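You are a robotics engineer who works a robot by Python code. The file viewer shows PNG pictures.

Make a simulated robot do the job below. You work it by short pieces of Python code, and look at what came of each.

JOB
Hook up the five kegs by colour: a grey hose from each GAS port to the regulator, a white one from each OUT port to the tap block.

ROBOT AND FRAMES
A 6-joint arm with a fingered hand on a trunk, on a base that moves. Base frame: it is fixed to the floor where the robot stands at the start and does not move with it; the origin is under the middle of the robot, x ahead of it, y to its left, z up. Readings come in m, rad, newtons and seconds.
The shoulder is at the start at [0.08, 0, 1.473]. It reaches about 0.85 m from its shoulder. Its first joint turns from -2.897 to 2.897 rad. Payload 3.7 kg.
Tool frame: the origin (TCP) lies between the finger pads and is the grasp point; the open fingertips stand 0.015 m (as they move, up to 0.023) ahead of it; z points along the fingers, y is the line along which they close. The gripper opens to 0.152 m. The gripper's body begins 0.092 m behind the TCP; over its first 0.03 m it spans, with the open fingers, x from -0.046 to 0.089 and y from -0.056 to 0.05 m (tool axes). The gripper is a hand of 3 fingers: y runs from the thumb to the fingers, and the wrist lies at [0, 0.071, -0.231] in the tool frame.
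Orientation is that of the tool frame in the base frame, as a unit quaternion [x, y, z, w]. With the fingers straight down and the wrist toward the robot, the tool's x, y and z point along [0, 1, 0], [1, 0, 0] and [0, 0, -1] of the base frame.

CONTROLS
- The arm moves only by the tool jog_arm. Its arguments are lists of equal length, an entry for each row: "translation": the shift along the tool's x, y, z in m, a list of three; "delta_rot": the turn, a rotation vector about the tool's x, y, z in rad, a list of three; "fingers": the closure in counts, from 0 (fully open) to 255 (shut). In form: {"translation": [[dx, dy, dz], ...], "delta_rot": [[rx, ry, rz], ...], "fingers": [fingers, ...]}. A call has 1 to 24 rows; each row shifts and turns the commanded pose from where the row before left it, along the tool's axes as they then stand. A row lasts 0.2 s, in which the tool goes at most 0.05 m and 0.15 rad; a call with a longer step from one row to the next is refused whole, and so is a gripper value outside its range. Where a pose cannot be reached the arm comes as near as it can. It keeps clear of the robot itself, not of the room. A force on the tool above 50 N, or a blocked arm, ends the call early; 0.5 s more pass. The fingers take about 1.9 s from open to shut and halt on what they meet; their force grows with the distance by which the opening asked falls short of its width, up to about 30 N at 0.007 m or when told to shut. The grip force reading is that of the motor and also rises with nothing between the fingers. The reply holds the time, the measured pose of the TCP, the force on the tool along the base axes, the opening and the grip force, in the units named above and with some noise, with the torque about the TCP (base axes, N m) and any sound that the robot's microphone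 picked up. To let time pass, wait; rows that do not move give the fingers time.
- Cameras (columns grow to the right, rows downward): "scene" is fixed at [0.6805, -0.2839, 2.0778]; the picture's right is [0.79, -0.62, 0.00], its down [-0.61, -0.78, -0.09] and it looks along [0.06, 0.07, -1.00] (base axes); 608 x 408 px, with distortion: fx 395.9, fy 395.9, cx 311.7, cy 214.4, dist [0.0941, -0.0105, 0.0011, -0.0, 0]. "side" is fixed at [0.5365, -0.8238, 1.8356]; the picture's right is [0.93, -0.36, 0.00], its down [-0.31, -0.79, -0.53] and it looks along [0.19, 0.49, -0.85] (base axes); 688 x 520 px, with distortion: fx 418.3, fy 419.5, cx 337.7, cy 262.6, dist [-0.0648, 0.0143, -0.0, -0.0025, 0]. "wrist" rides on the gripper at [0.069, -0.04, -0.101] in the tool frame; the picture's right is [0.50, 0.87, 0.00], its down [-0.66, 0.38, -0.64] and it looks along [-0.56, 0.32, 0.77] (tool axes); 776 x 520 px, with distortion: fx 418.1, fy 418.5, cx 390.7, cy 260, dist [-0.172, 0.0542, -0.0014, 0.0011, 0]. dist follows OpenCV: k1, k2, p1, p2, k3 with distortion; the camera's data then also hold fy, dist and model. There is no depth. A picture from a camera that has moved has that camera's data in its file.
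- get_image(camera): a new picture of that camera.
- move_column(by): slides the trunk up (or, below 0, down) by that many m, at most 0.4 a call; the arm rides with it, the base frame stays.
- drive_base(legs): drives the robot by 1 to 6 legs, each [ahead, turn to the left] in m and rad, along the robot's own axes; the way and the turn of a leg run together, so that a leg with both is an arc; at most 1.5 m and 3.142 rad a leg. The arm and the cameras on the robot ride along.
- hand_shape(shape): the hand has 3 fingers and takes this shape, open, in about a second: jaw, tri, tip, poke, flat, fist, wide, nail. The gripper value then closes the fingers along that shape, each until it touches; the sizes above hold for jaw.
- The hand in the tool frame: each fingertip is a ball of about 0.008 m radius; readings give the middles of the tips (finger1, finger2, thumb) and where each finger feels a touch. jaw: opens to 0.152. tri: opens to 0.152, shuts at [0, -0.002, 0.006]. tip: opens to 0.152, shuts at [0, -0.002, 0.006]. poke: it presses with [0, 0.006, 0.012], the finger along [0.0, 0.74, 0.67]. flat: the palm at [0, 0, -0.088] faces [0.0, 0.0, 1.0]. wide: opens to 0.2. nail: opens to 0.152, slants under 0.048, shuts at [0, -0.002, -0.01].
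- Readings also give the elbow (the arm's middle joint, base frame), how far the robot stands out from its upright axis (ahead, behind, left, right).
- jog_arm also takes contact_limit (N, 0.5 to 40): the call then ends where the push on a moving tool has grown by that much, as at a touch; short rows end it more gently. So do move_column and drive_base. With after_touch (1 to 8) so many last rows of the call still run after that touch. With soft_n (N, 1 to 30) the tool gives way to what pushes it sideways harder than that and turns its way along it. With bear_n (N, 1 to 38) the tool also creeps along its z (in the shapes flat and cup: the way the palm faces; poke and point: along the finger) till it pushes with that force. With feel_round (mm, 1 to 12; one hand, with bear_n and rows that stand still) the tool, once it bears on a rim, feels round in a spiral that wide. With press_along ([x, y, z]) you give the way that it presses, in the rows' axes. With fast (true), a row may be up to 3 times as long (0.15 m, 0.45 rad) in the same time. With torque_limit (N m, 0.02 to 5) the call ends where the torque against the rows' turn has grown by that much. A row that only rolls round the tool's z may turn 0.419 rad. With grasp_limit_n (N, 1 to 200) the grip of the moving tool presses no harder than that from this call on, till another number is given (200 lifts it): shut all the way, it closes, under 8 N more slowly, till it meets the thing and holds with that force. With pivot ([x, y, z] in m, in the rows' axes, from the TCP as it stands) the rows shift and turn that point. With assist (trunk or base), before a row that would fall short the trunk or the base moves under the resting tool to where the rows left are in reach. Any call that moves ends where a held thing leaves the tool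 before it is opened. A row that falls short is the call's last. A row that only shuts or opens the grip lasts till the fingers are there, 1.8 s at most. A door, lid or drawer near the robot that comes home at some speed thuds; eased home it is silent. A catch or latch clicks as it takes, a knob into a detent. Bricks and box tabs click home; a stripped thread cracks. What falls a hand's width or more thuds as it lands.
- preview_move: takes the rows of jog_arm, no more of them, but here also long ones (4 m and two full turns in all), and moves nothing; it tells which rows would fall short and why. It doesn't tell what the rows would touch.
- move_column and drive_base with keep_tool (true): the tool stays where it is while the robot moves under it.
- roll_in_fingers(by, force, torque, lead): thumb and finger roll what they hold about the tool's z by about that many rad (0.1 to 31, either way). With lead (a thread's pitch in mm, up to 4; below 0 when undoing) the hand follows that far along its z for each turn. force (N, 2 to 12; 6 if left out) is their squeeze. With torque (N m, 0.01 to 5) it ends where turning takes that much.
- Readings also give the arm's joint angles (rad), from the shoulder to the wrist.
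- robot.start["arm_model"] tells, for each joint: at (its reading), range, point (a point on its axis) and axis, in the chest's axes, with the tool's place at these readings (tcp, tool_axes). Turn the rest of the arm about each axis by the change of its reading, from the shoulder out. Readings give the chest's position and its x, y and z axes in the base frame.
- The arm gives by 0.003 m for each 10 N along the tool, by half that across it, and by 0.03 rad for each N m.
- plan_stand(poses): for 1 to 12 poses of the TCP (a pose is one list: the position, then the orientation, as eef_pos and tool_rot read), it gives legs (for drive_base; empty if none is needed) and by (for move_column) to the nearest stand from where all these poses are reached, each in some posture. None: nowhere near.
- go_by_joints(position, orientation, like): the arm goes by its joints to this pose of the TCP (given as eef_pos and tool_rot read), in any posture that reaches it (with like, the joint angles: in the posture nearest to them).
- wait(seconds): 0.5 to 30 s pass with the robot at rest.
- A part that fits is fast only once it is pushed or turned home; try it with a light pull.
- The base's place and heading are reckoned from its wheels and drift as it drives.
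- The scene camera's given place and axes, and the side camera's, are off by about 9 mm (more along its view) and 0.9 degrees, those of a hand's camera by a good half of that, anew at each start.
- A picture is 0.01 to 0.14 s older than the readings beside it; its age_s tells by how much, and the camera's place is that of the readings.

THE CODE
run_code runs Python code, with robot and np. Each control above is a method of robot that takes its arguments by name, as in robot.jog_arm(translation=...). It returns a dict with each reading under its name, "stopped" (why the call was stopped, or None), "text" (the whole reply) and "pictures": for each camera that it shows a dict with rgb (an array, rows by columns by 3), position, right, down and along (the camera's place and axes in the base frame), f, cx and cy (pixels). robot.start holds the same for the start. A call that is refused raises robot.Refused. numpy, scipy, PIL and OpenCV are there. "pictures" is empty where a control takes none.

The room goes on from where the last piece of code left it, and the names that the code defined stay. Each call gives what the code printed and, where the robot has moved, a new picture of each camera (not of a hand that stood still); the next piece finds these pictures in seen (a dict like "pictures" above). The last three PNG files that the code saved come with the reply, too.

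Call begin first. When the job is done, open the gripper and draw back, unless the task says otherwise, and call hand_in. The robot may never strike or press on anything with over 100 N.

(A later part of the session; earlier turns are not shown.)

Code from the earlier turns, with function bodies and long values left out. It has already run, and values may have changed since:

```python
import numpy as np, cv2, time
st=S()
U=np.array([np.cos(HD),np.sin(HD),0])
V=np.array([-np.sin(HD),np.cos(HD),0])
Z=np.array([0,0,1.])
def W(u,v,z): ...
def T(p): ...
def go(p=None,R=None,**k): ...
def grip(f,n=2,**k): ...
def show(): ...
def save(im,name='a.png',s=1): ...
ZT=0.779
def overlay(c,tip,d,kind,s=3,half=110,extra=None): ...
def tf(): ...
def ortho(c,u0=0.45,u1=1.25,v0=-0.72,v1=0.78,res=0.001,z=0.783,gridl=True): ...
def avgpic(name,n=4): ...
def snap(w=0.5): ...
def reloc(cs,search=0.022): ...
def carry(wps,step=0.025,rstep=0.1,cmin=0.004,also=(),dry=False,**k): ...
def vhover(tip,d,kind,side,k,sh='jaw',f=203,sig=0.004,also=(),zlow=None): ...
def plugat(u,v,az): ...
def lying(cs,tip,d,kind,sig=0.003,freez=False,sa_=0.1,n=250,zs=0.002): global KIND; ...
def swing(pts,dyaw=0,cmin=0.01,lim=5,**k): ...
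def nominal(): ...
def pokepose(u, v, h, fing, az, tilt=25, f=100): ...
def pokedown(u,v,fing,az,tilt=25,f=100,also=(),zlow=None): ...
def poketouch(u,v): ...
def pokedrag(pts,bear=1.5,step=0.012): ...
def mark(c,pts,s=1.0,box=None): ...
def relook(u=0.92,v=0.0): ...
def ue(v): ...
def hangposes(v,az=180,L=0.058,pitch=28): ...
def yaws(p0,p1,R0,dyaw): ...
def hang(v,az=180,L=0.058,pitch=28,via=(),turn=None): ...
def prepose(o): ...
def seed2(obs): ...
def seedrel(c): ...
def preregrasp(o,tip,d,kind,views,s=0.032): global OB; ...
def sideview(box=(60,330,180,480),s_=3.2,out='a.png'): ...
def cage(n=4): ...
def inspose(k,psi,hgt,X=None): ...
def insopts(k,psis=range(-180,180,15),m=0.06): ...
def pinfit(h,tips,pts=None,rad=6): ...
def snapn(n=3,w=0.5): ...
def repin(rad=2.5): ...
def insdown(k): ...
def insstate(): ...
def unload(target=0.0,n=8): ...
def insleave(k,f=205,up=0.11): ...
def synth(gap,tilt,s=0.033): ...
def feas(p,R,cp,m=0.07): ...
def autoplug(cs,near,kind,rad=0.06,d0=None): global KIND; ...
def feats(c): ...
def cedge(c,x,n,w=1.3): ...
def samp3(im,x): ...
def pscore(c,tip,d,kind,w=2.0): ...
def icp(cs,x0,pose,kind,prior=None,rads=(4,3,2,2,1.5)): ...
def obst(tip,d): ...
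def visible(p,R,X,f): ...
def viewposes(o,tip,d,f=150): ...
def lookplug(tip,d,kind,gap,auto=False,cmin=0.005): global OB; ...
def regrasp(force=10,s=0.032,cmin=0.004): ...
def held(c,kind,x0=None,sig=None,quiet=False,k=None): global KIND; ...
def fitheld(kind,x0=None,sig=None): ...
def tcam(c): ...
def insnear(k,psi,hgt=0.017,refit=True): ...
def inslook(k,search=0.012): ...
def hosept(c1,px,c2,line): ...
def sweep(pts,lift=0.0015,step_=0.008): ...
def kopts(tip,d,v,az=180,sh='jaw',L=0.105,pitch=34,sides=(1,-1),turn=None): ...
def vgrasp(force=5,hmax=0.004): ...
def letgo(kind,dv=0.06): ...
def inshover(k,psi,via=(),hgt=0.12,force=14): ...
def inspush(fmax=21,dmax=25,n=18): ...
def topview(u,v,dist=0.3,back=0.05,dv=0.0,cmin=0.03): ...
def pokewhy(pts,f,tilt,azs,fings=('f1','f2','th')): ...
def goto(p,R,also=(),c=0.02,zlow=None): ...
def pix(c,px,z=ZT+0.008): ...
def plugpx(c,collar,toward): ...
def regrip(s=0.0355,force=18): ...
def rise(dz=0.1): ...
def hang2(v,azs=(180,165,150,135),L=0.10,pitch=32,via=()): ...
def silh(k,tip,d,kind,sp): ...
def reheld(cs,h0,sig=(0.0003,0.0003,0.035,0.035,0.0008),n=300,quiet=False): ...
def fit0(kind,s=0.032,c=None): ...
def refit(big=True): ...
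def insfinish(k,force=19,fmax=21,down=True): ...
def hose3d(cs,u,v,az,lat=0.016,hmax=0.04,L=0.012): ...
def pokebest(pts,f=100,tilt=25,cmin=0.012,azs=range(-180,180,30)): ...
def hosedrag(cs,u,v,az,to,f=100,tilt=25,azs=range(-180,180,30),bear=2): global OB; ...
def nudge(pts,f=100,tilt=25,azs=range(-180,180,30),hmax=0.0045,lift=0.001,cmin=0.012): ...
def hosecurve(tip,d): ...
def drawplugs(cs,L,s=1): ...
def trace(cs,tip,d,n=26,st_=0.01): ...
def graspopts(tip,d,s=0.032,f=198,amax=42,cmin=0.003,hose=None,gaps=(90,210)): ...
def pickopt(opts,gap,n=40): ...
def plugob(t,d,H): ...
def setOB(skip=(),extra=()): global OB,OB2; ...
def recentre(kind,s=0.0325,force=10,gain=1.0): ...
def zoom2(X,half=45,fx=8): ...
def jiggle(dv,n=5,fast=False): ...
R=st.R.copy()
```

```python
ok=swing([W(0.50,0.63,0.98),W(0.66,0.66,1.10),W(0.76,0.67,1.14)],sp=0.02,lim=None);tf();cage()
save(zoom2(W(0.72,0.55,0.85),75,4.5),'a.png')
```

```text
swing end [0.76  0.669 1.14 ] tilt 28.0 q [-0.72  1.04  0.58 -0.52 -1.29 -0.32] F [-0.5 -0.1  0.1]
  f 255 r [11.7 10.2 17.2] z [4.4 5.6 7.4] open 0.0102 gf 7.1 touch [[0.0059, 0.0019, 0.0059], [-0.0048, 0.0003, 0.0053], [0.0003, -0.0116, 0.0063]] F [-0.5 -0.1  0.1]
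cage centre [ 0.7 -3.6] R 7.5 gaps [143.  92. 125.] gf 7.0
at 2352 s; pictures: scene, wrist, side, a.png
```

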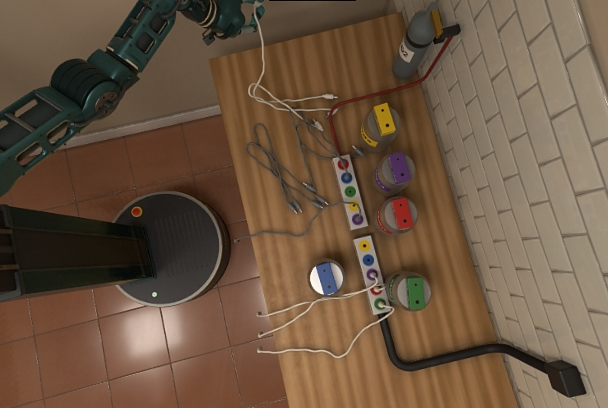

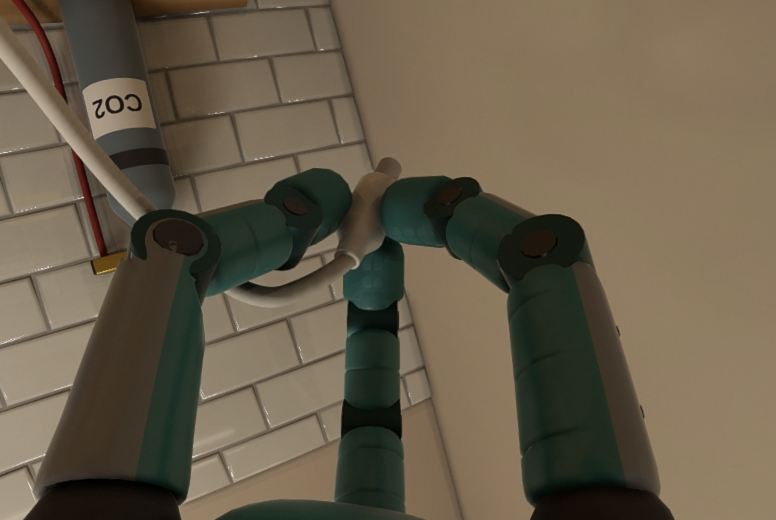

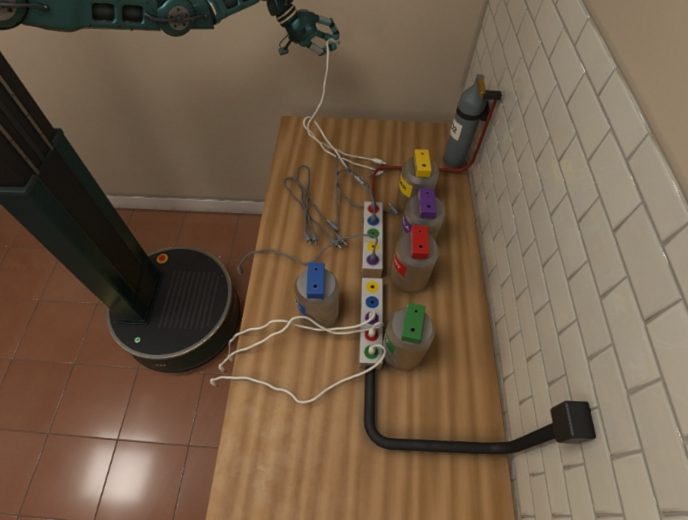

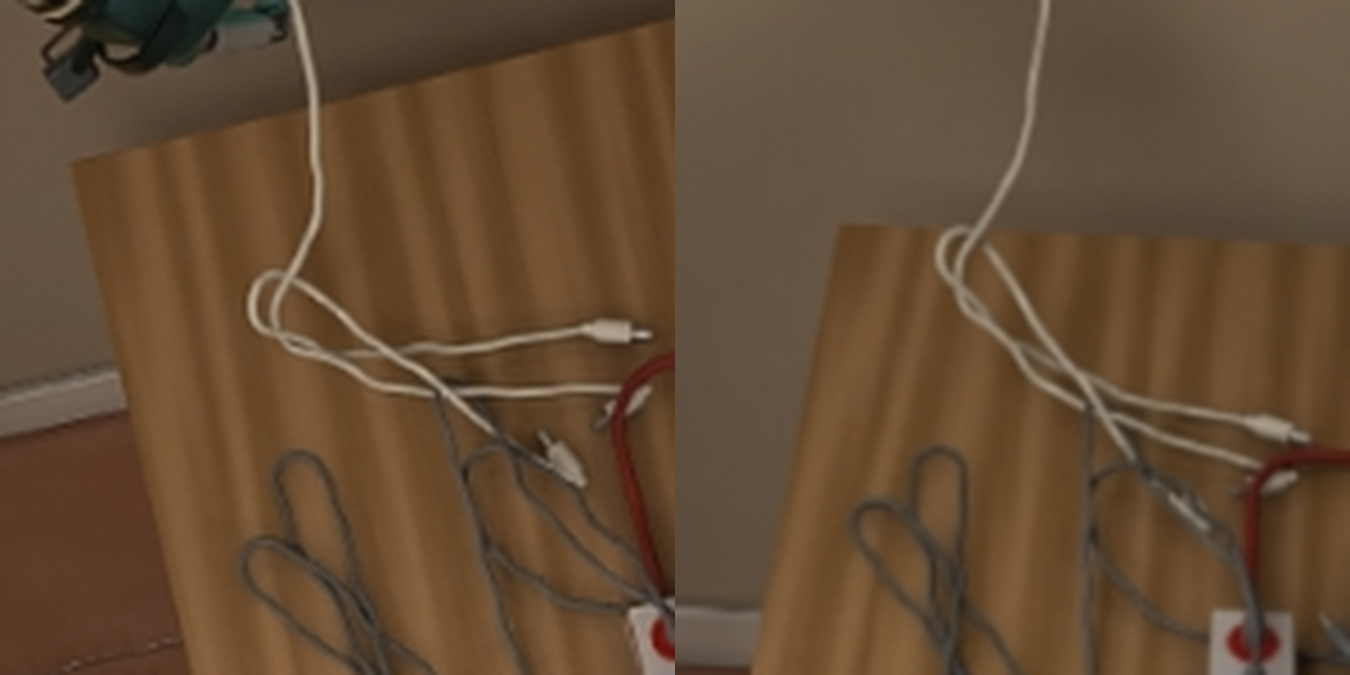

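```python
ok=swing([W(0.66,0.66,0.99),W(0.55,0.65,0.90)],sp=0.02,lim=None)
nominal();R=st.R.copy()
ok=carry([(W(0.485,0.64,0.83),R),(W(0.475,0.63,0.76),R),(W(0.48,0.625,0.715),R)],step=0.012,contact_limit=3);tf();cage();show()
save(zoom2(W(0.68,0.55,0.8),75,4.5),'a.png')
```

```text
swing end [0.55  0.65  0.902] tilt 8.0 q [-0.95  0.72  0.5  -0.45 -1.33 -0.1 ] F [-0.   0.5 -0.5]
  stand -> [0.119 0.242 1.372]
  f 255 r [11.7 10.3 15.7] z [4.4 6.2 8.1] open 0.0082 gf 7.1 touch [[0.0059, 0.0026, 0.0067], [-0.0048, 0.0009, 0.0056], [0.0, -0.0119, 0.0076]] F [-0.5  0.2 -1.1]
cage centre [ 0.9 -3.6] R 7.7 gaps [144.  91. 126.] gf 6.8
uvz [0.4792 0.6241 0.7147] z-axis [ 0.4856  0.337  -0.8066] y-axis [0.1226 0.8873 0.4445] q [-1.134  0.501  0.572 -0.431 -1.272  0.115] F [0.2, -0.5, 0.4] open 0.0082 gf 6.8 chest [0.1192 0.2423 1.3716]
at 2371 s; pictures: scene, wrist, side, a.png
```

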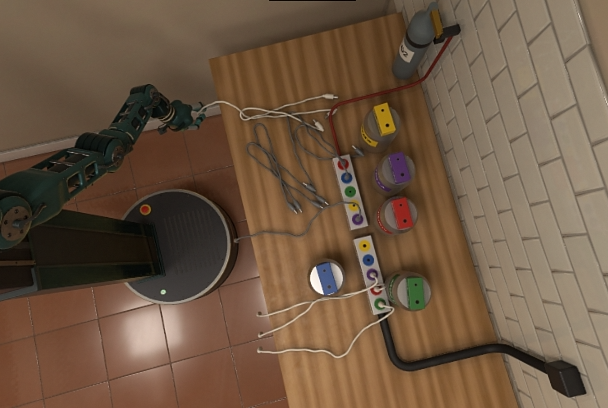

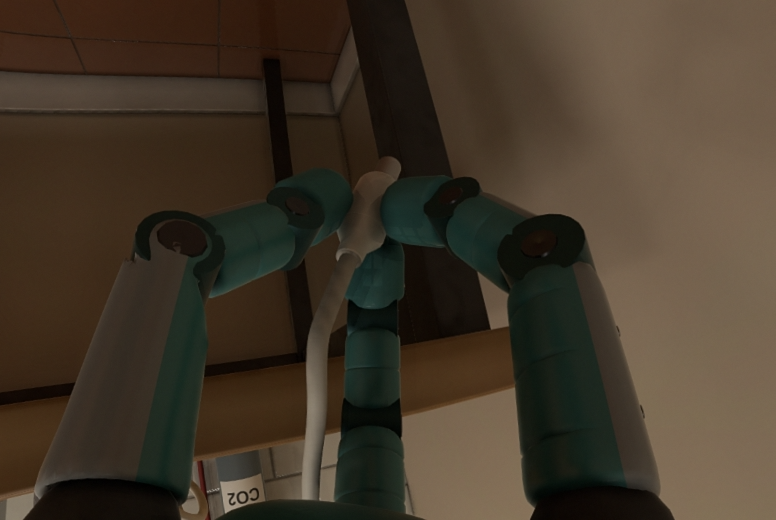

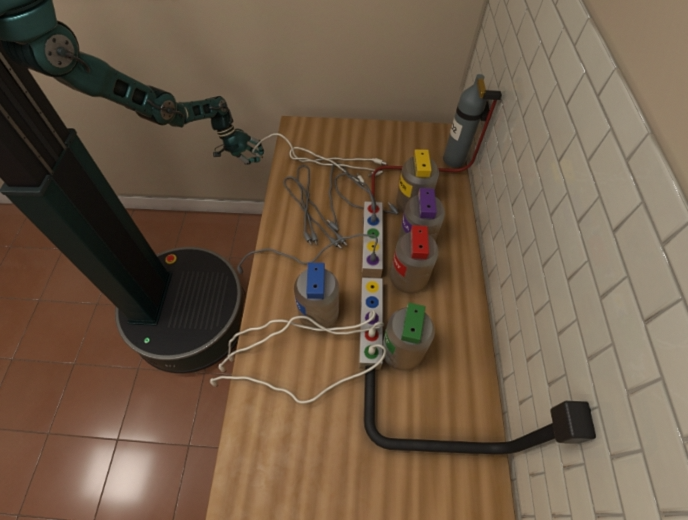

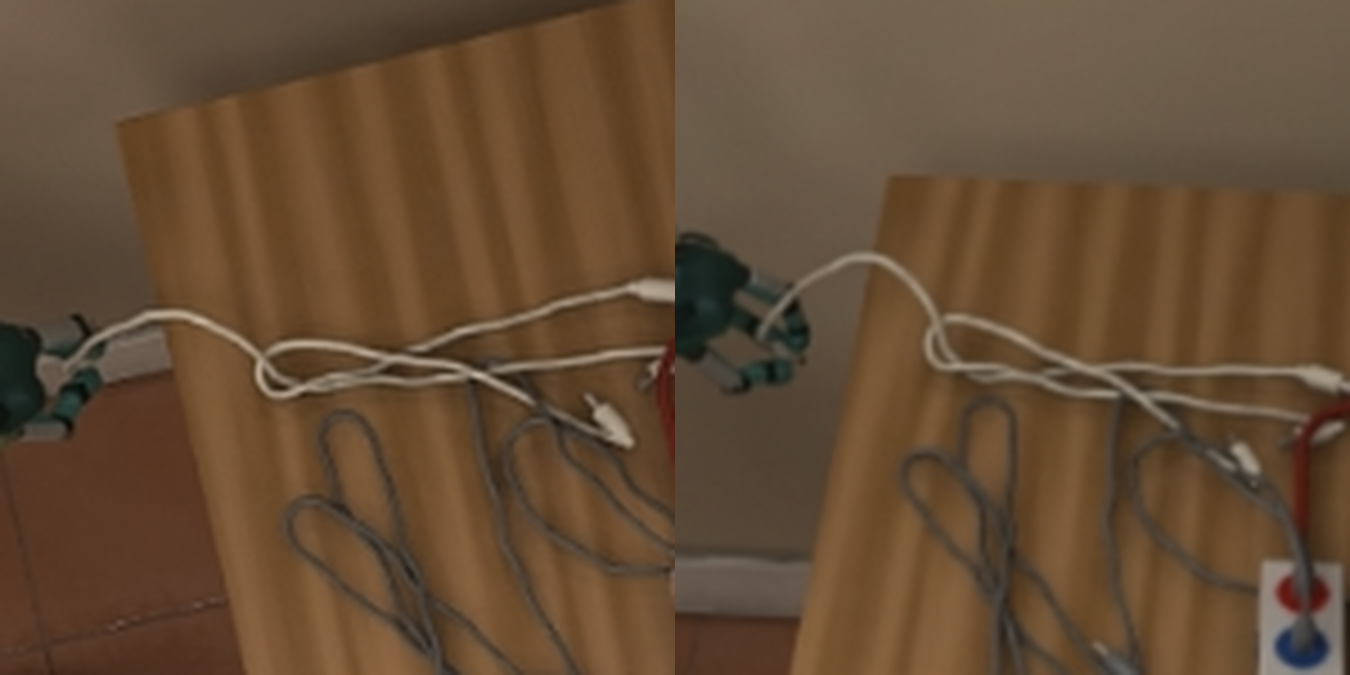

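```python
grip(180,3,grasp_limit_n=200);snap(1.0);g=st.R@np.array([np.cos(np.radians(210)),np.sin(np.radians(210)),0]);print(T(g))
go(st.p-0.045*g-0.02*st.R[:,2],step=0.012,contact_limit=3);c1=snap(1.0)
go(st.p-0.03*U+0.06*Z,step=0.02);c2=snap(1.0)
save(np.hstack([c1['rgb'],c2['rgb']]),'b.png')
rise(0.2);show()
save(ortho(avgpic('scene'),0.40,1.1,-0.1,0.78,0.0008),'a.png')
```

```text
[ 0.6883 -0.7162  0.1148]
uvz [0.4069 0.6491 0.9565] z-axis [ 0.4838  0.3376 -0.8075] y-axis [0.1213 0.8878 0.4439] q [-1.319  0.332  1.426 -0.405 -1.972  0.01 ] F [-0.3, 1.0, -0.3] open 0.0437 gf 0.0 chest [0.1204 0.2426 1.4704]
at 2383 s; pictures: scene, wrist, side, b.png, a.png
```

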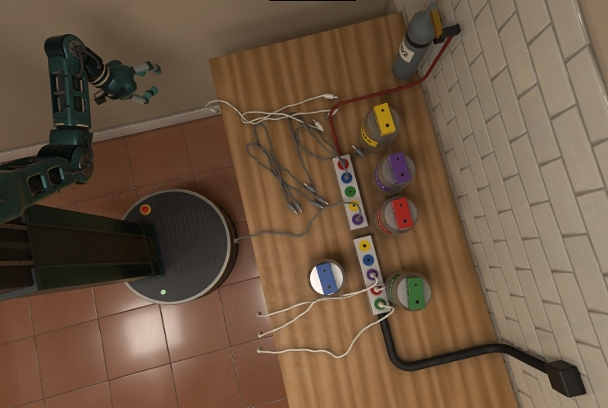

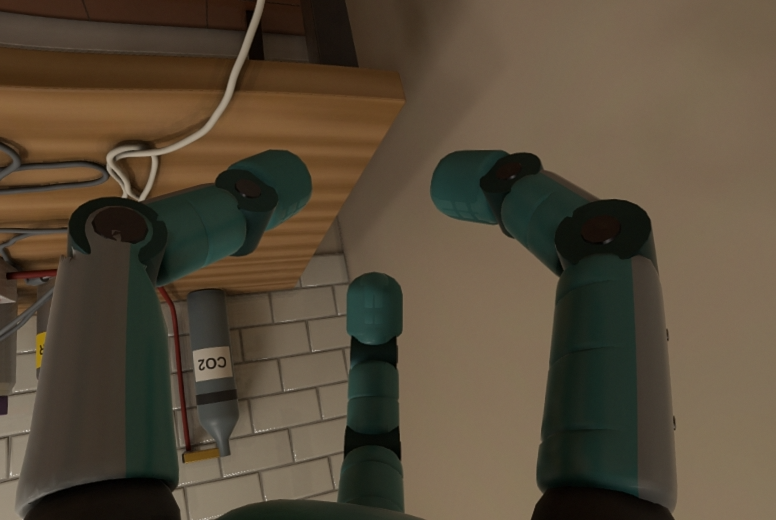

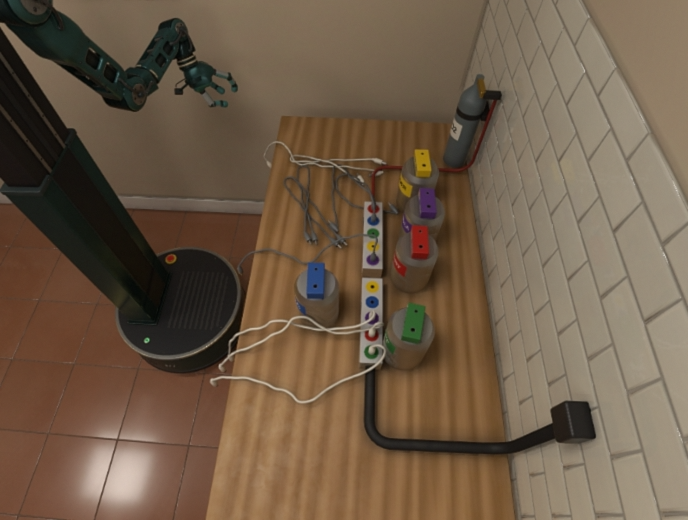

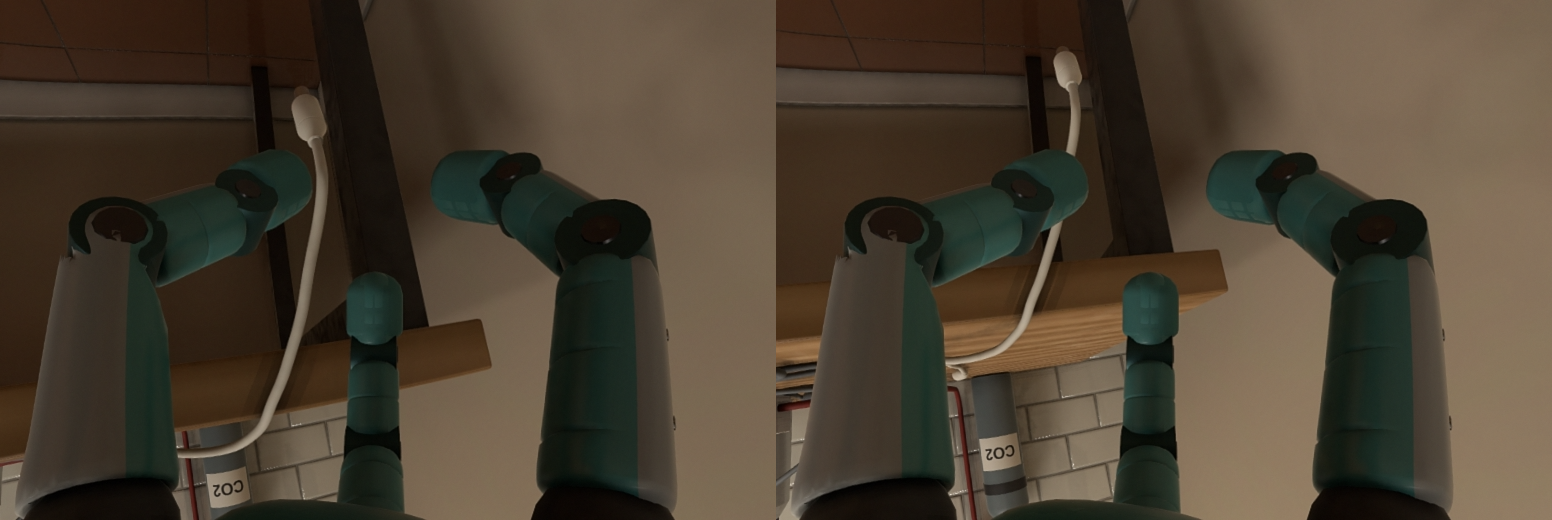

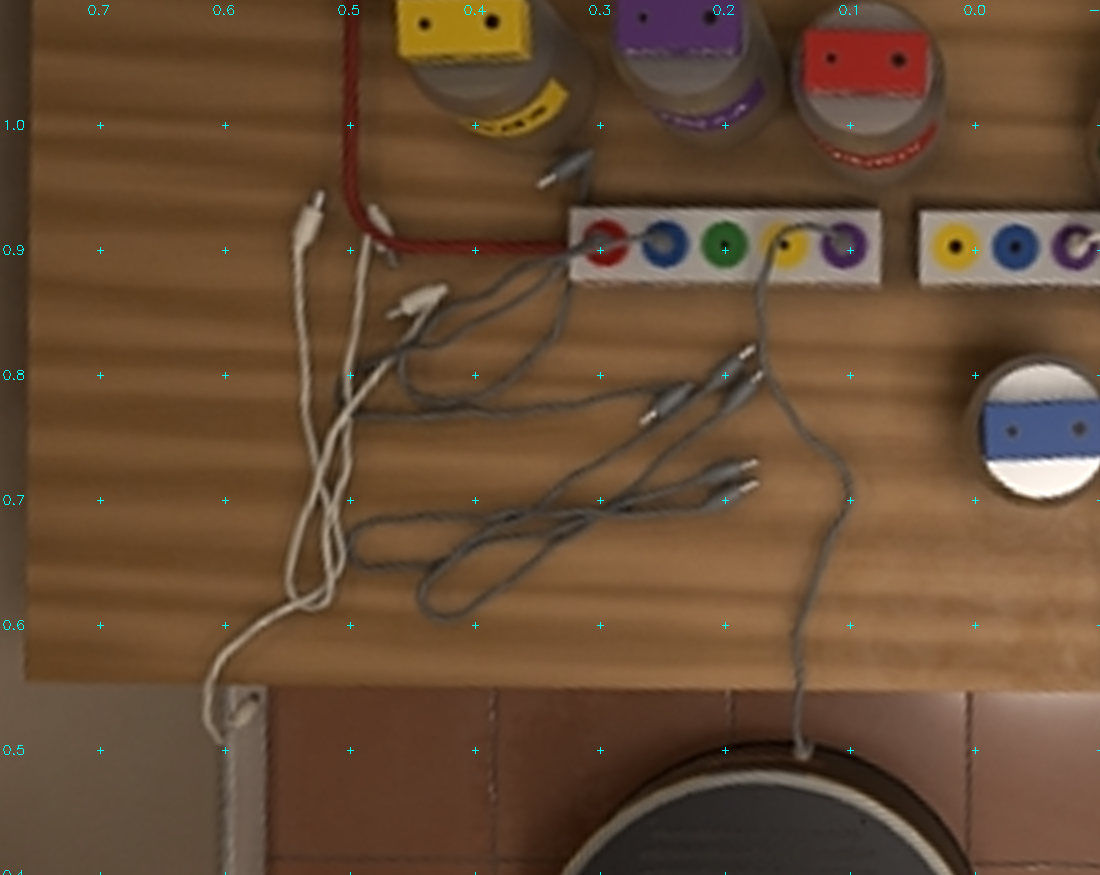

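```python
TAILS=[-0.14,-0.19,-0.235,0.13,0.63];setOB()
grip(0,3);cT=topview(0.74,0.30,0.33,0.05);reloc(cT,.008)
save(ortho(cT,0.54,1.02,0.05,0.62,0.0005),'a.png')
```

```text
reloc n 1 of 1 shift [-0.8  0.6  0. ] turn 0.00 deg res 0.0
at 2392 s; pictures: scene, wrist, side, a.png
```

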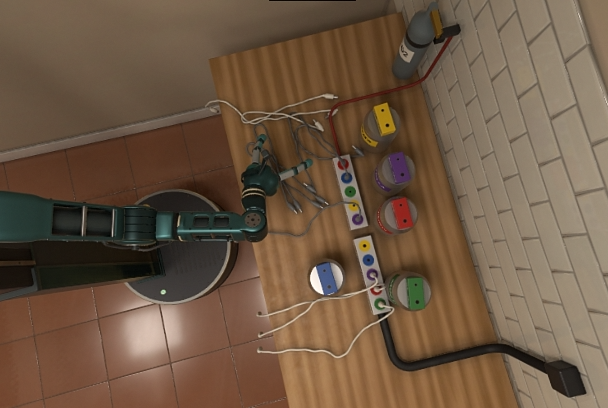

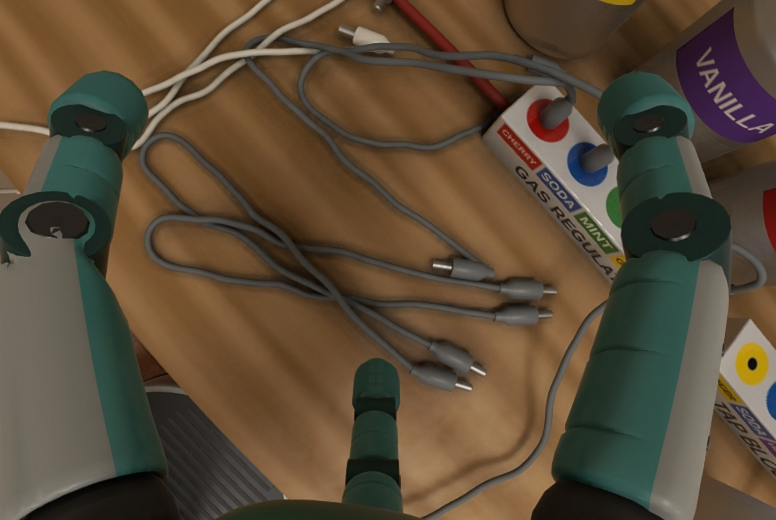

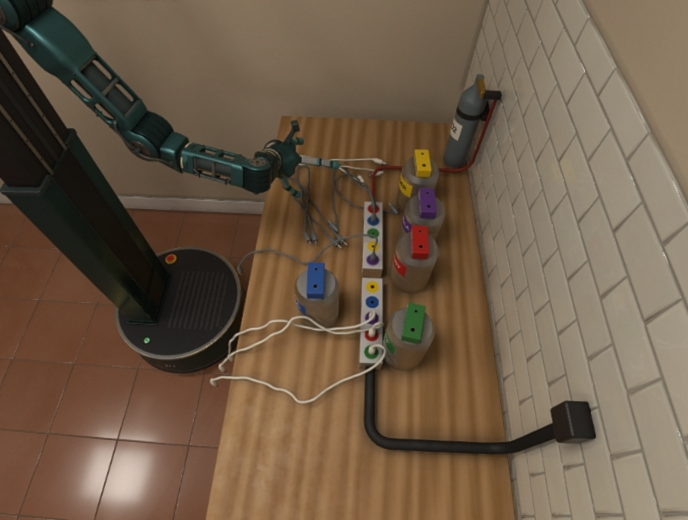

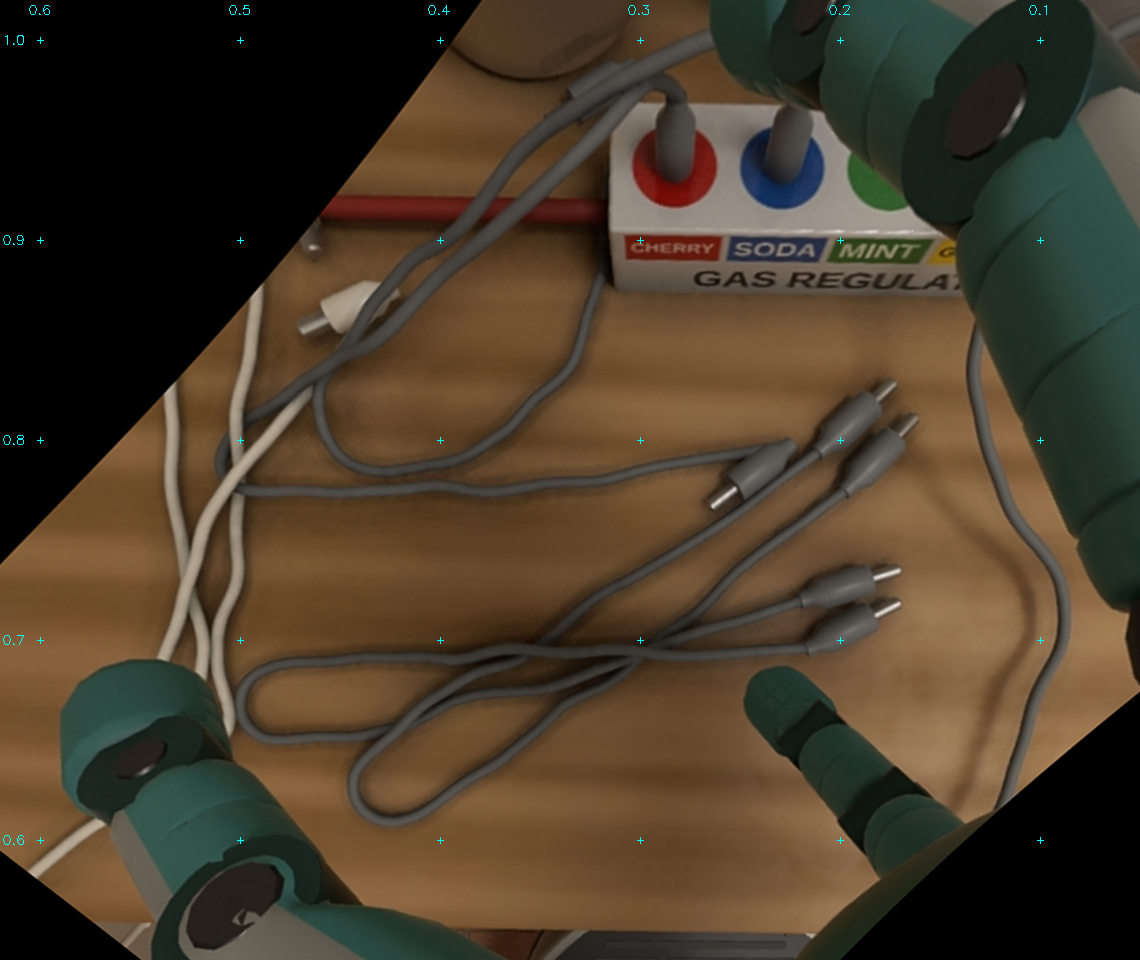

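```python
ok,im=nudge([(0.704,0.228),(0.675,0.222),(0.645,0.215)],azs=range(-180,180,30))
print(ok);save(im,'b.png')
grip(0,3);cT=topview(0.68,0.26,0.27,0.04);save(ortho(cT,0.54,0.86,0.08,0.52,0.0004),'a.png')
```

```text
poke (np.float64(0.275333881321754), 'f2', -150)
  stand -> [0.237 0.24  1.472]
STOPPED: stopped in row 17: the force on the tool changed by as much as was asked; t
touch height 0.8 [None, [-0.0477, 0.0281, 0.0157], None]
True
at 2416 s; pictures: scene, wrist, side, b.png, a.png
```

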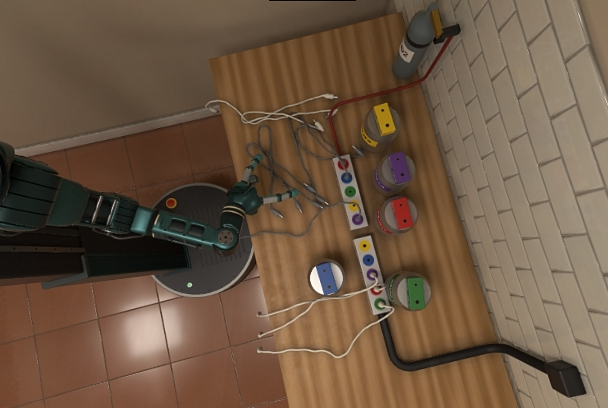

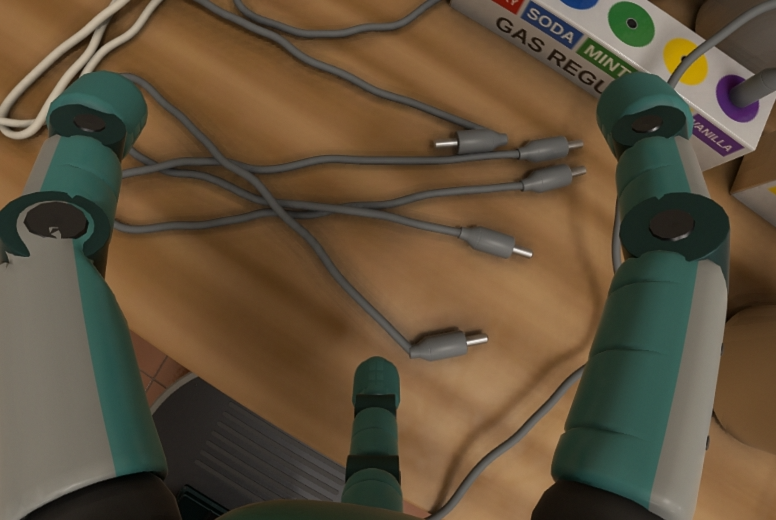

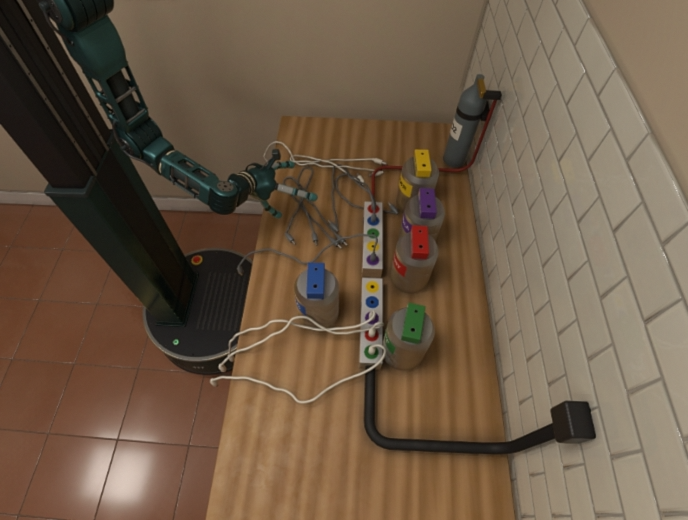

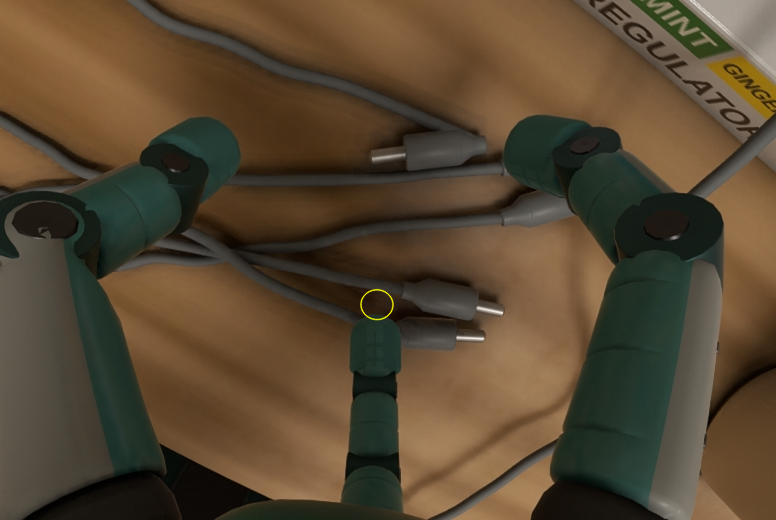

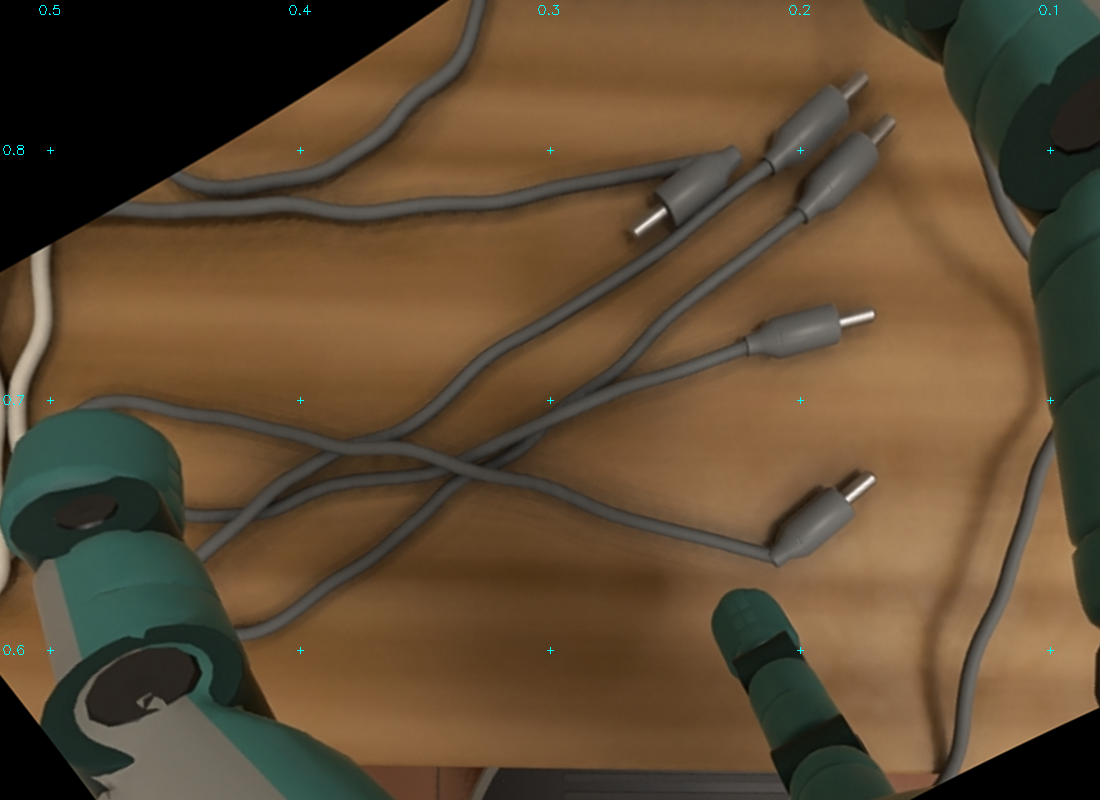

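```python
tip,d=lying(cT,*plugat(0.669,0.171,-49),'g',0.003);save(overlay(cT,tip,d,'g'),'b.png')
kopts(tip,d,0.33)
```

```text
fit score 0.87 rms 0.26 n 92 tip [0.6694 0.1726 0.787 ] az -49.4 el 0.0 moved [ 0.4  1.6 -0. ]
side 1 k 1 phi 161 [0.24 0.24 1.47] q7 -1.45 clr 0.141 kegB hang (3, array([0.08, 0.24, 1.47]))
side 1 k 2 phi -79 [0.24 0.24 1.47] q7 1.79 clr 0.125 kegB hang fails at 5/26
side -1 k 0 phi -139 [0.16 0.24 1.47] q7 -2.63 clr 0.098 kegB hang (2, array([0.04, 0.24, 1.47]))
side -1 k 1 phi -19 [0.24 0.24 1.47] q7 0.94 clr 0.106 headB hang fails at 14/26
at 2416 s; pictures: b.png
```

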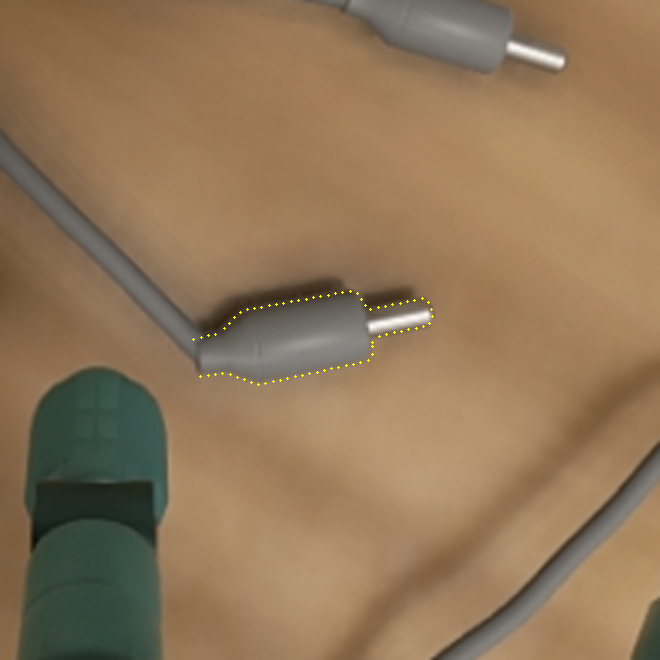

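```python
im=vhover(tip,d,'g',1,1);save(im,'b.png')
if st.fit>0.5:
    ok=vgrasp(6);print(ok)
    if ok:
        nominal();ok=hang(0.33,az=180,L=0.105,pitch=34,via=[(0.61,0.25,ZT+0.05)])
        if ok: tH,dH=letgo('g')
```

```text
fit score 0.61 rms 0.23 n 96 tip [0.6681 0.1721 0.787 ] az -50.1 el 0.0 moved [-1.3 -0.5 -0. ]
STOPPED: stopped in row 14: the force on the tool changed by as much as was asked; t
touch height 1.2 [None, None, [0.0031, -0.0261, 0.0165]]
  f 255 r [14.3 18.8 15. ] z [4.8 5.6 6.6] open 0.0177 gf 5.0 touch [[0.0068, 0.0101, 0.0043], [-0.0109, 0.0067, 0.0055], [-0.003, -0.0103, 0.006]] F [ 0.1  0.2 -0.3]
True
Traceback (most recent call last):
  File "code237", line 5, in <module>
    nominal();ok=hang(0.33,az=180,L=0.105,pitch=34,via=[(0.61,0.25,ZT+0.05)])
                 ~~~~^^^^^^^^^^^^^^^^^^^^^^^^^^^^^^^^^^^^^^^^^^^^^^^^^^^^^^^^
Exception: carry out of reach at 17 of 33: [0.5283 0.2922 0.8265] [-0.263  -0.0063  1.4359 -0.0262 -2.1267 -0.0455]
at 2437 s; pictures: scene, wrist, side, b.png
```

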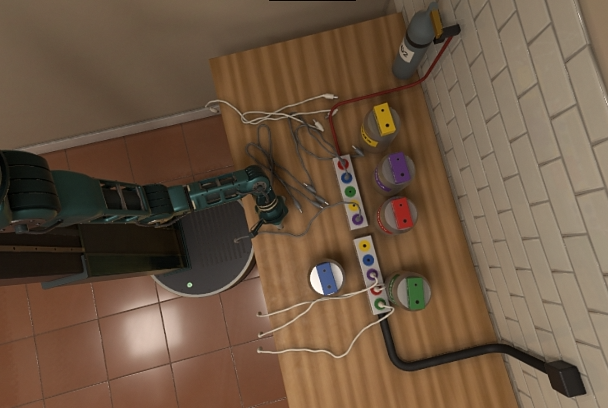

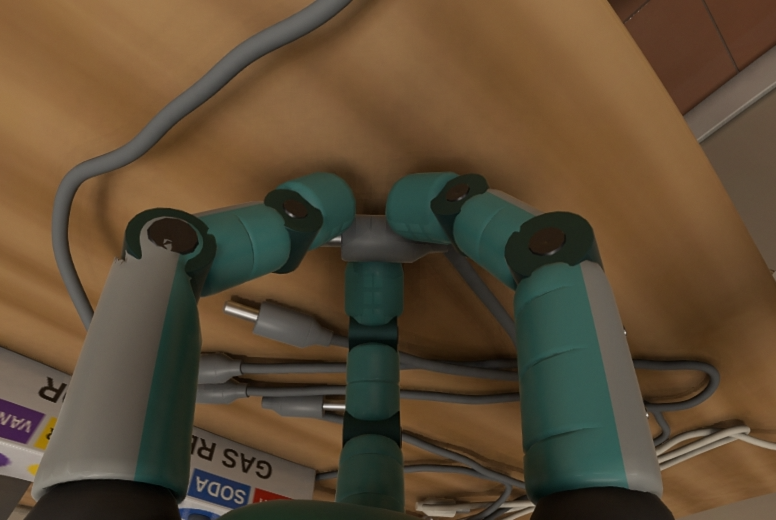

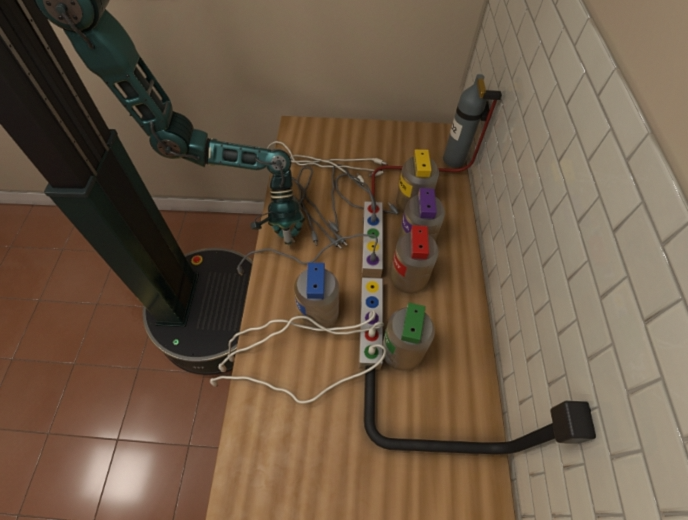

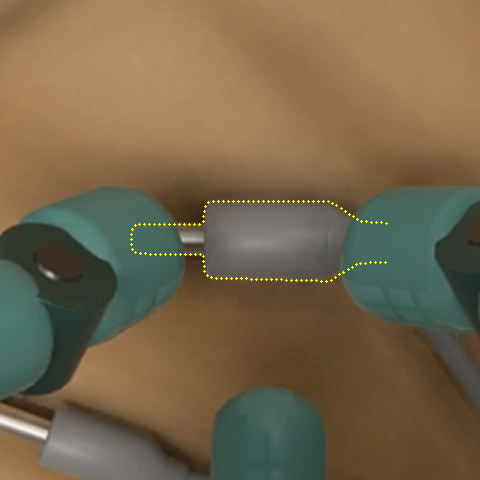

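```python
nominal()
try: ok=hang(0.33,az=180,L=0.105,pitch=34)
except Exception as e:
    print(e);ok=hang2(0.33,azs=(180,-165,-150,165))
if ok: tH,dH=letgo('g')
```

```text
carry out of reach at 16 of 32: [0.5217 0.2802 0.8236] [-0.2351 -0.032   1.4531 -0.071  -2.1154 -0.1144]
hang az 180 0.0 0
  stand -> [0.161 0.242 1.47 ]
  stand -> [0.083 0.242 1.471]
  stand -> [0.042 0.242 1.471]
  f 255 r [13.1 19.6 15. ] z [5.2 6.  5.1] open 0.0173 gf 4.4 touch [[0.0059, 0.0095, 0.005], [-0.0114, 0.0068, 0.0058], [-0.003, -0.0098, 0.0063]] F [-0.6 -0.1 -0.6]
fit score 0.25 rms 0.53 n 48 tip [0.5629 0.3152 0.7214] az -45.1 el -31.4 moved [ 2.6 -1.7  5.2]
at 2463 s; pictures: scene, wrist, side, b.png
```

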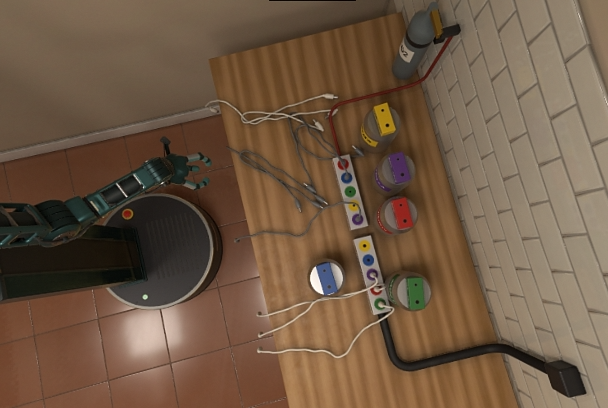

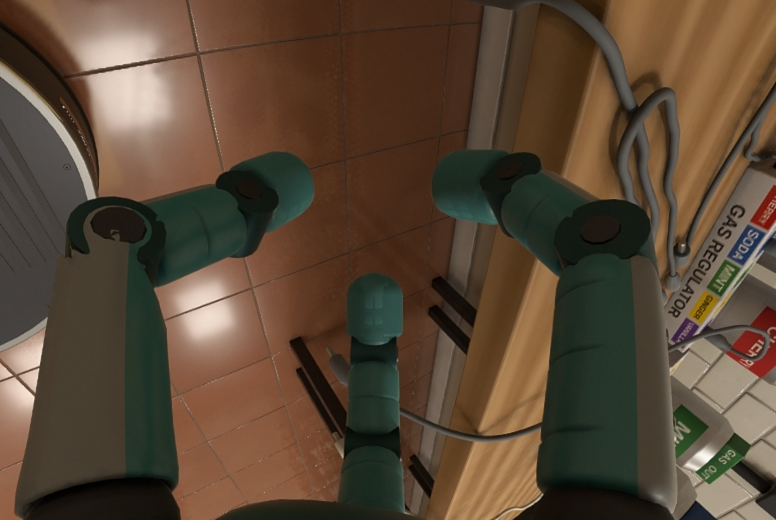

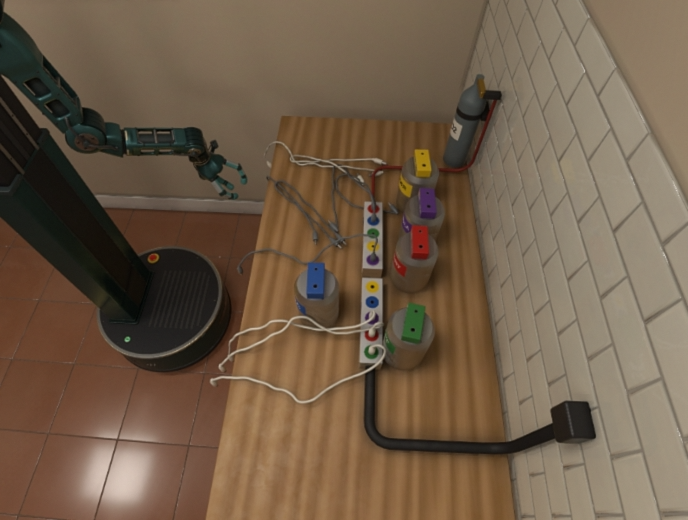

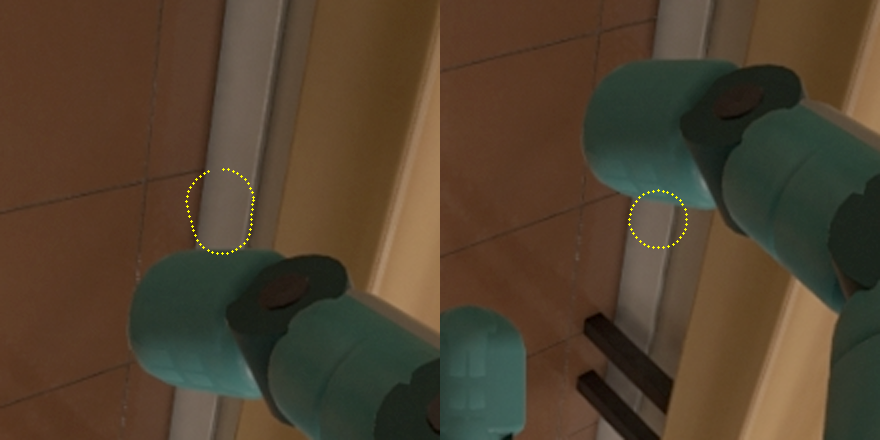

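```python
go(st.p+0.04*Z,step=0.02);go(st.p+0.09*V,step=0.03);ca=snap(1.0);go(st.p+0.06*V-0.01*U,step=0.03);cb=snap(1.0)
save(np.hstack([ca['rgb'],cb['rgb']]),'b.png')
save(zoom2(W(0.62,0.42,0.78),50,7),'a.png')
```

```text
at 2477 s; pictures: scene, wrist, side, b.png, a.png
```

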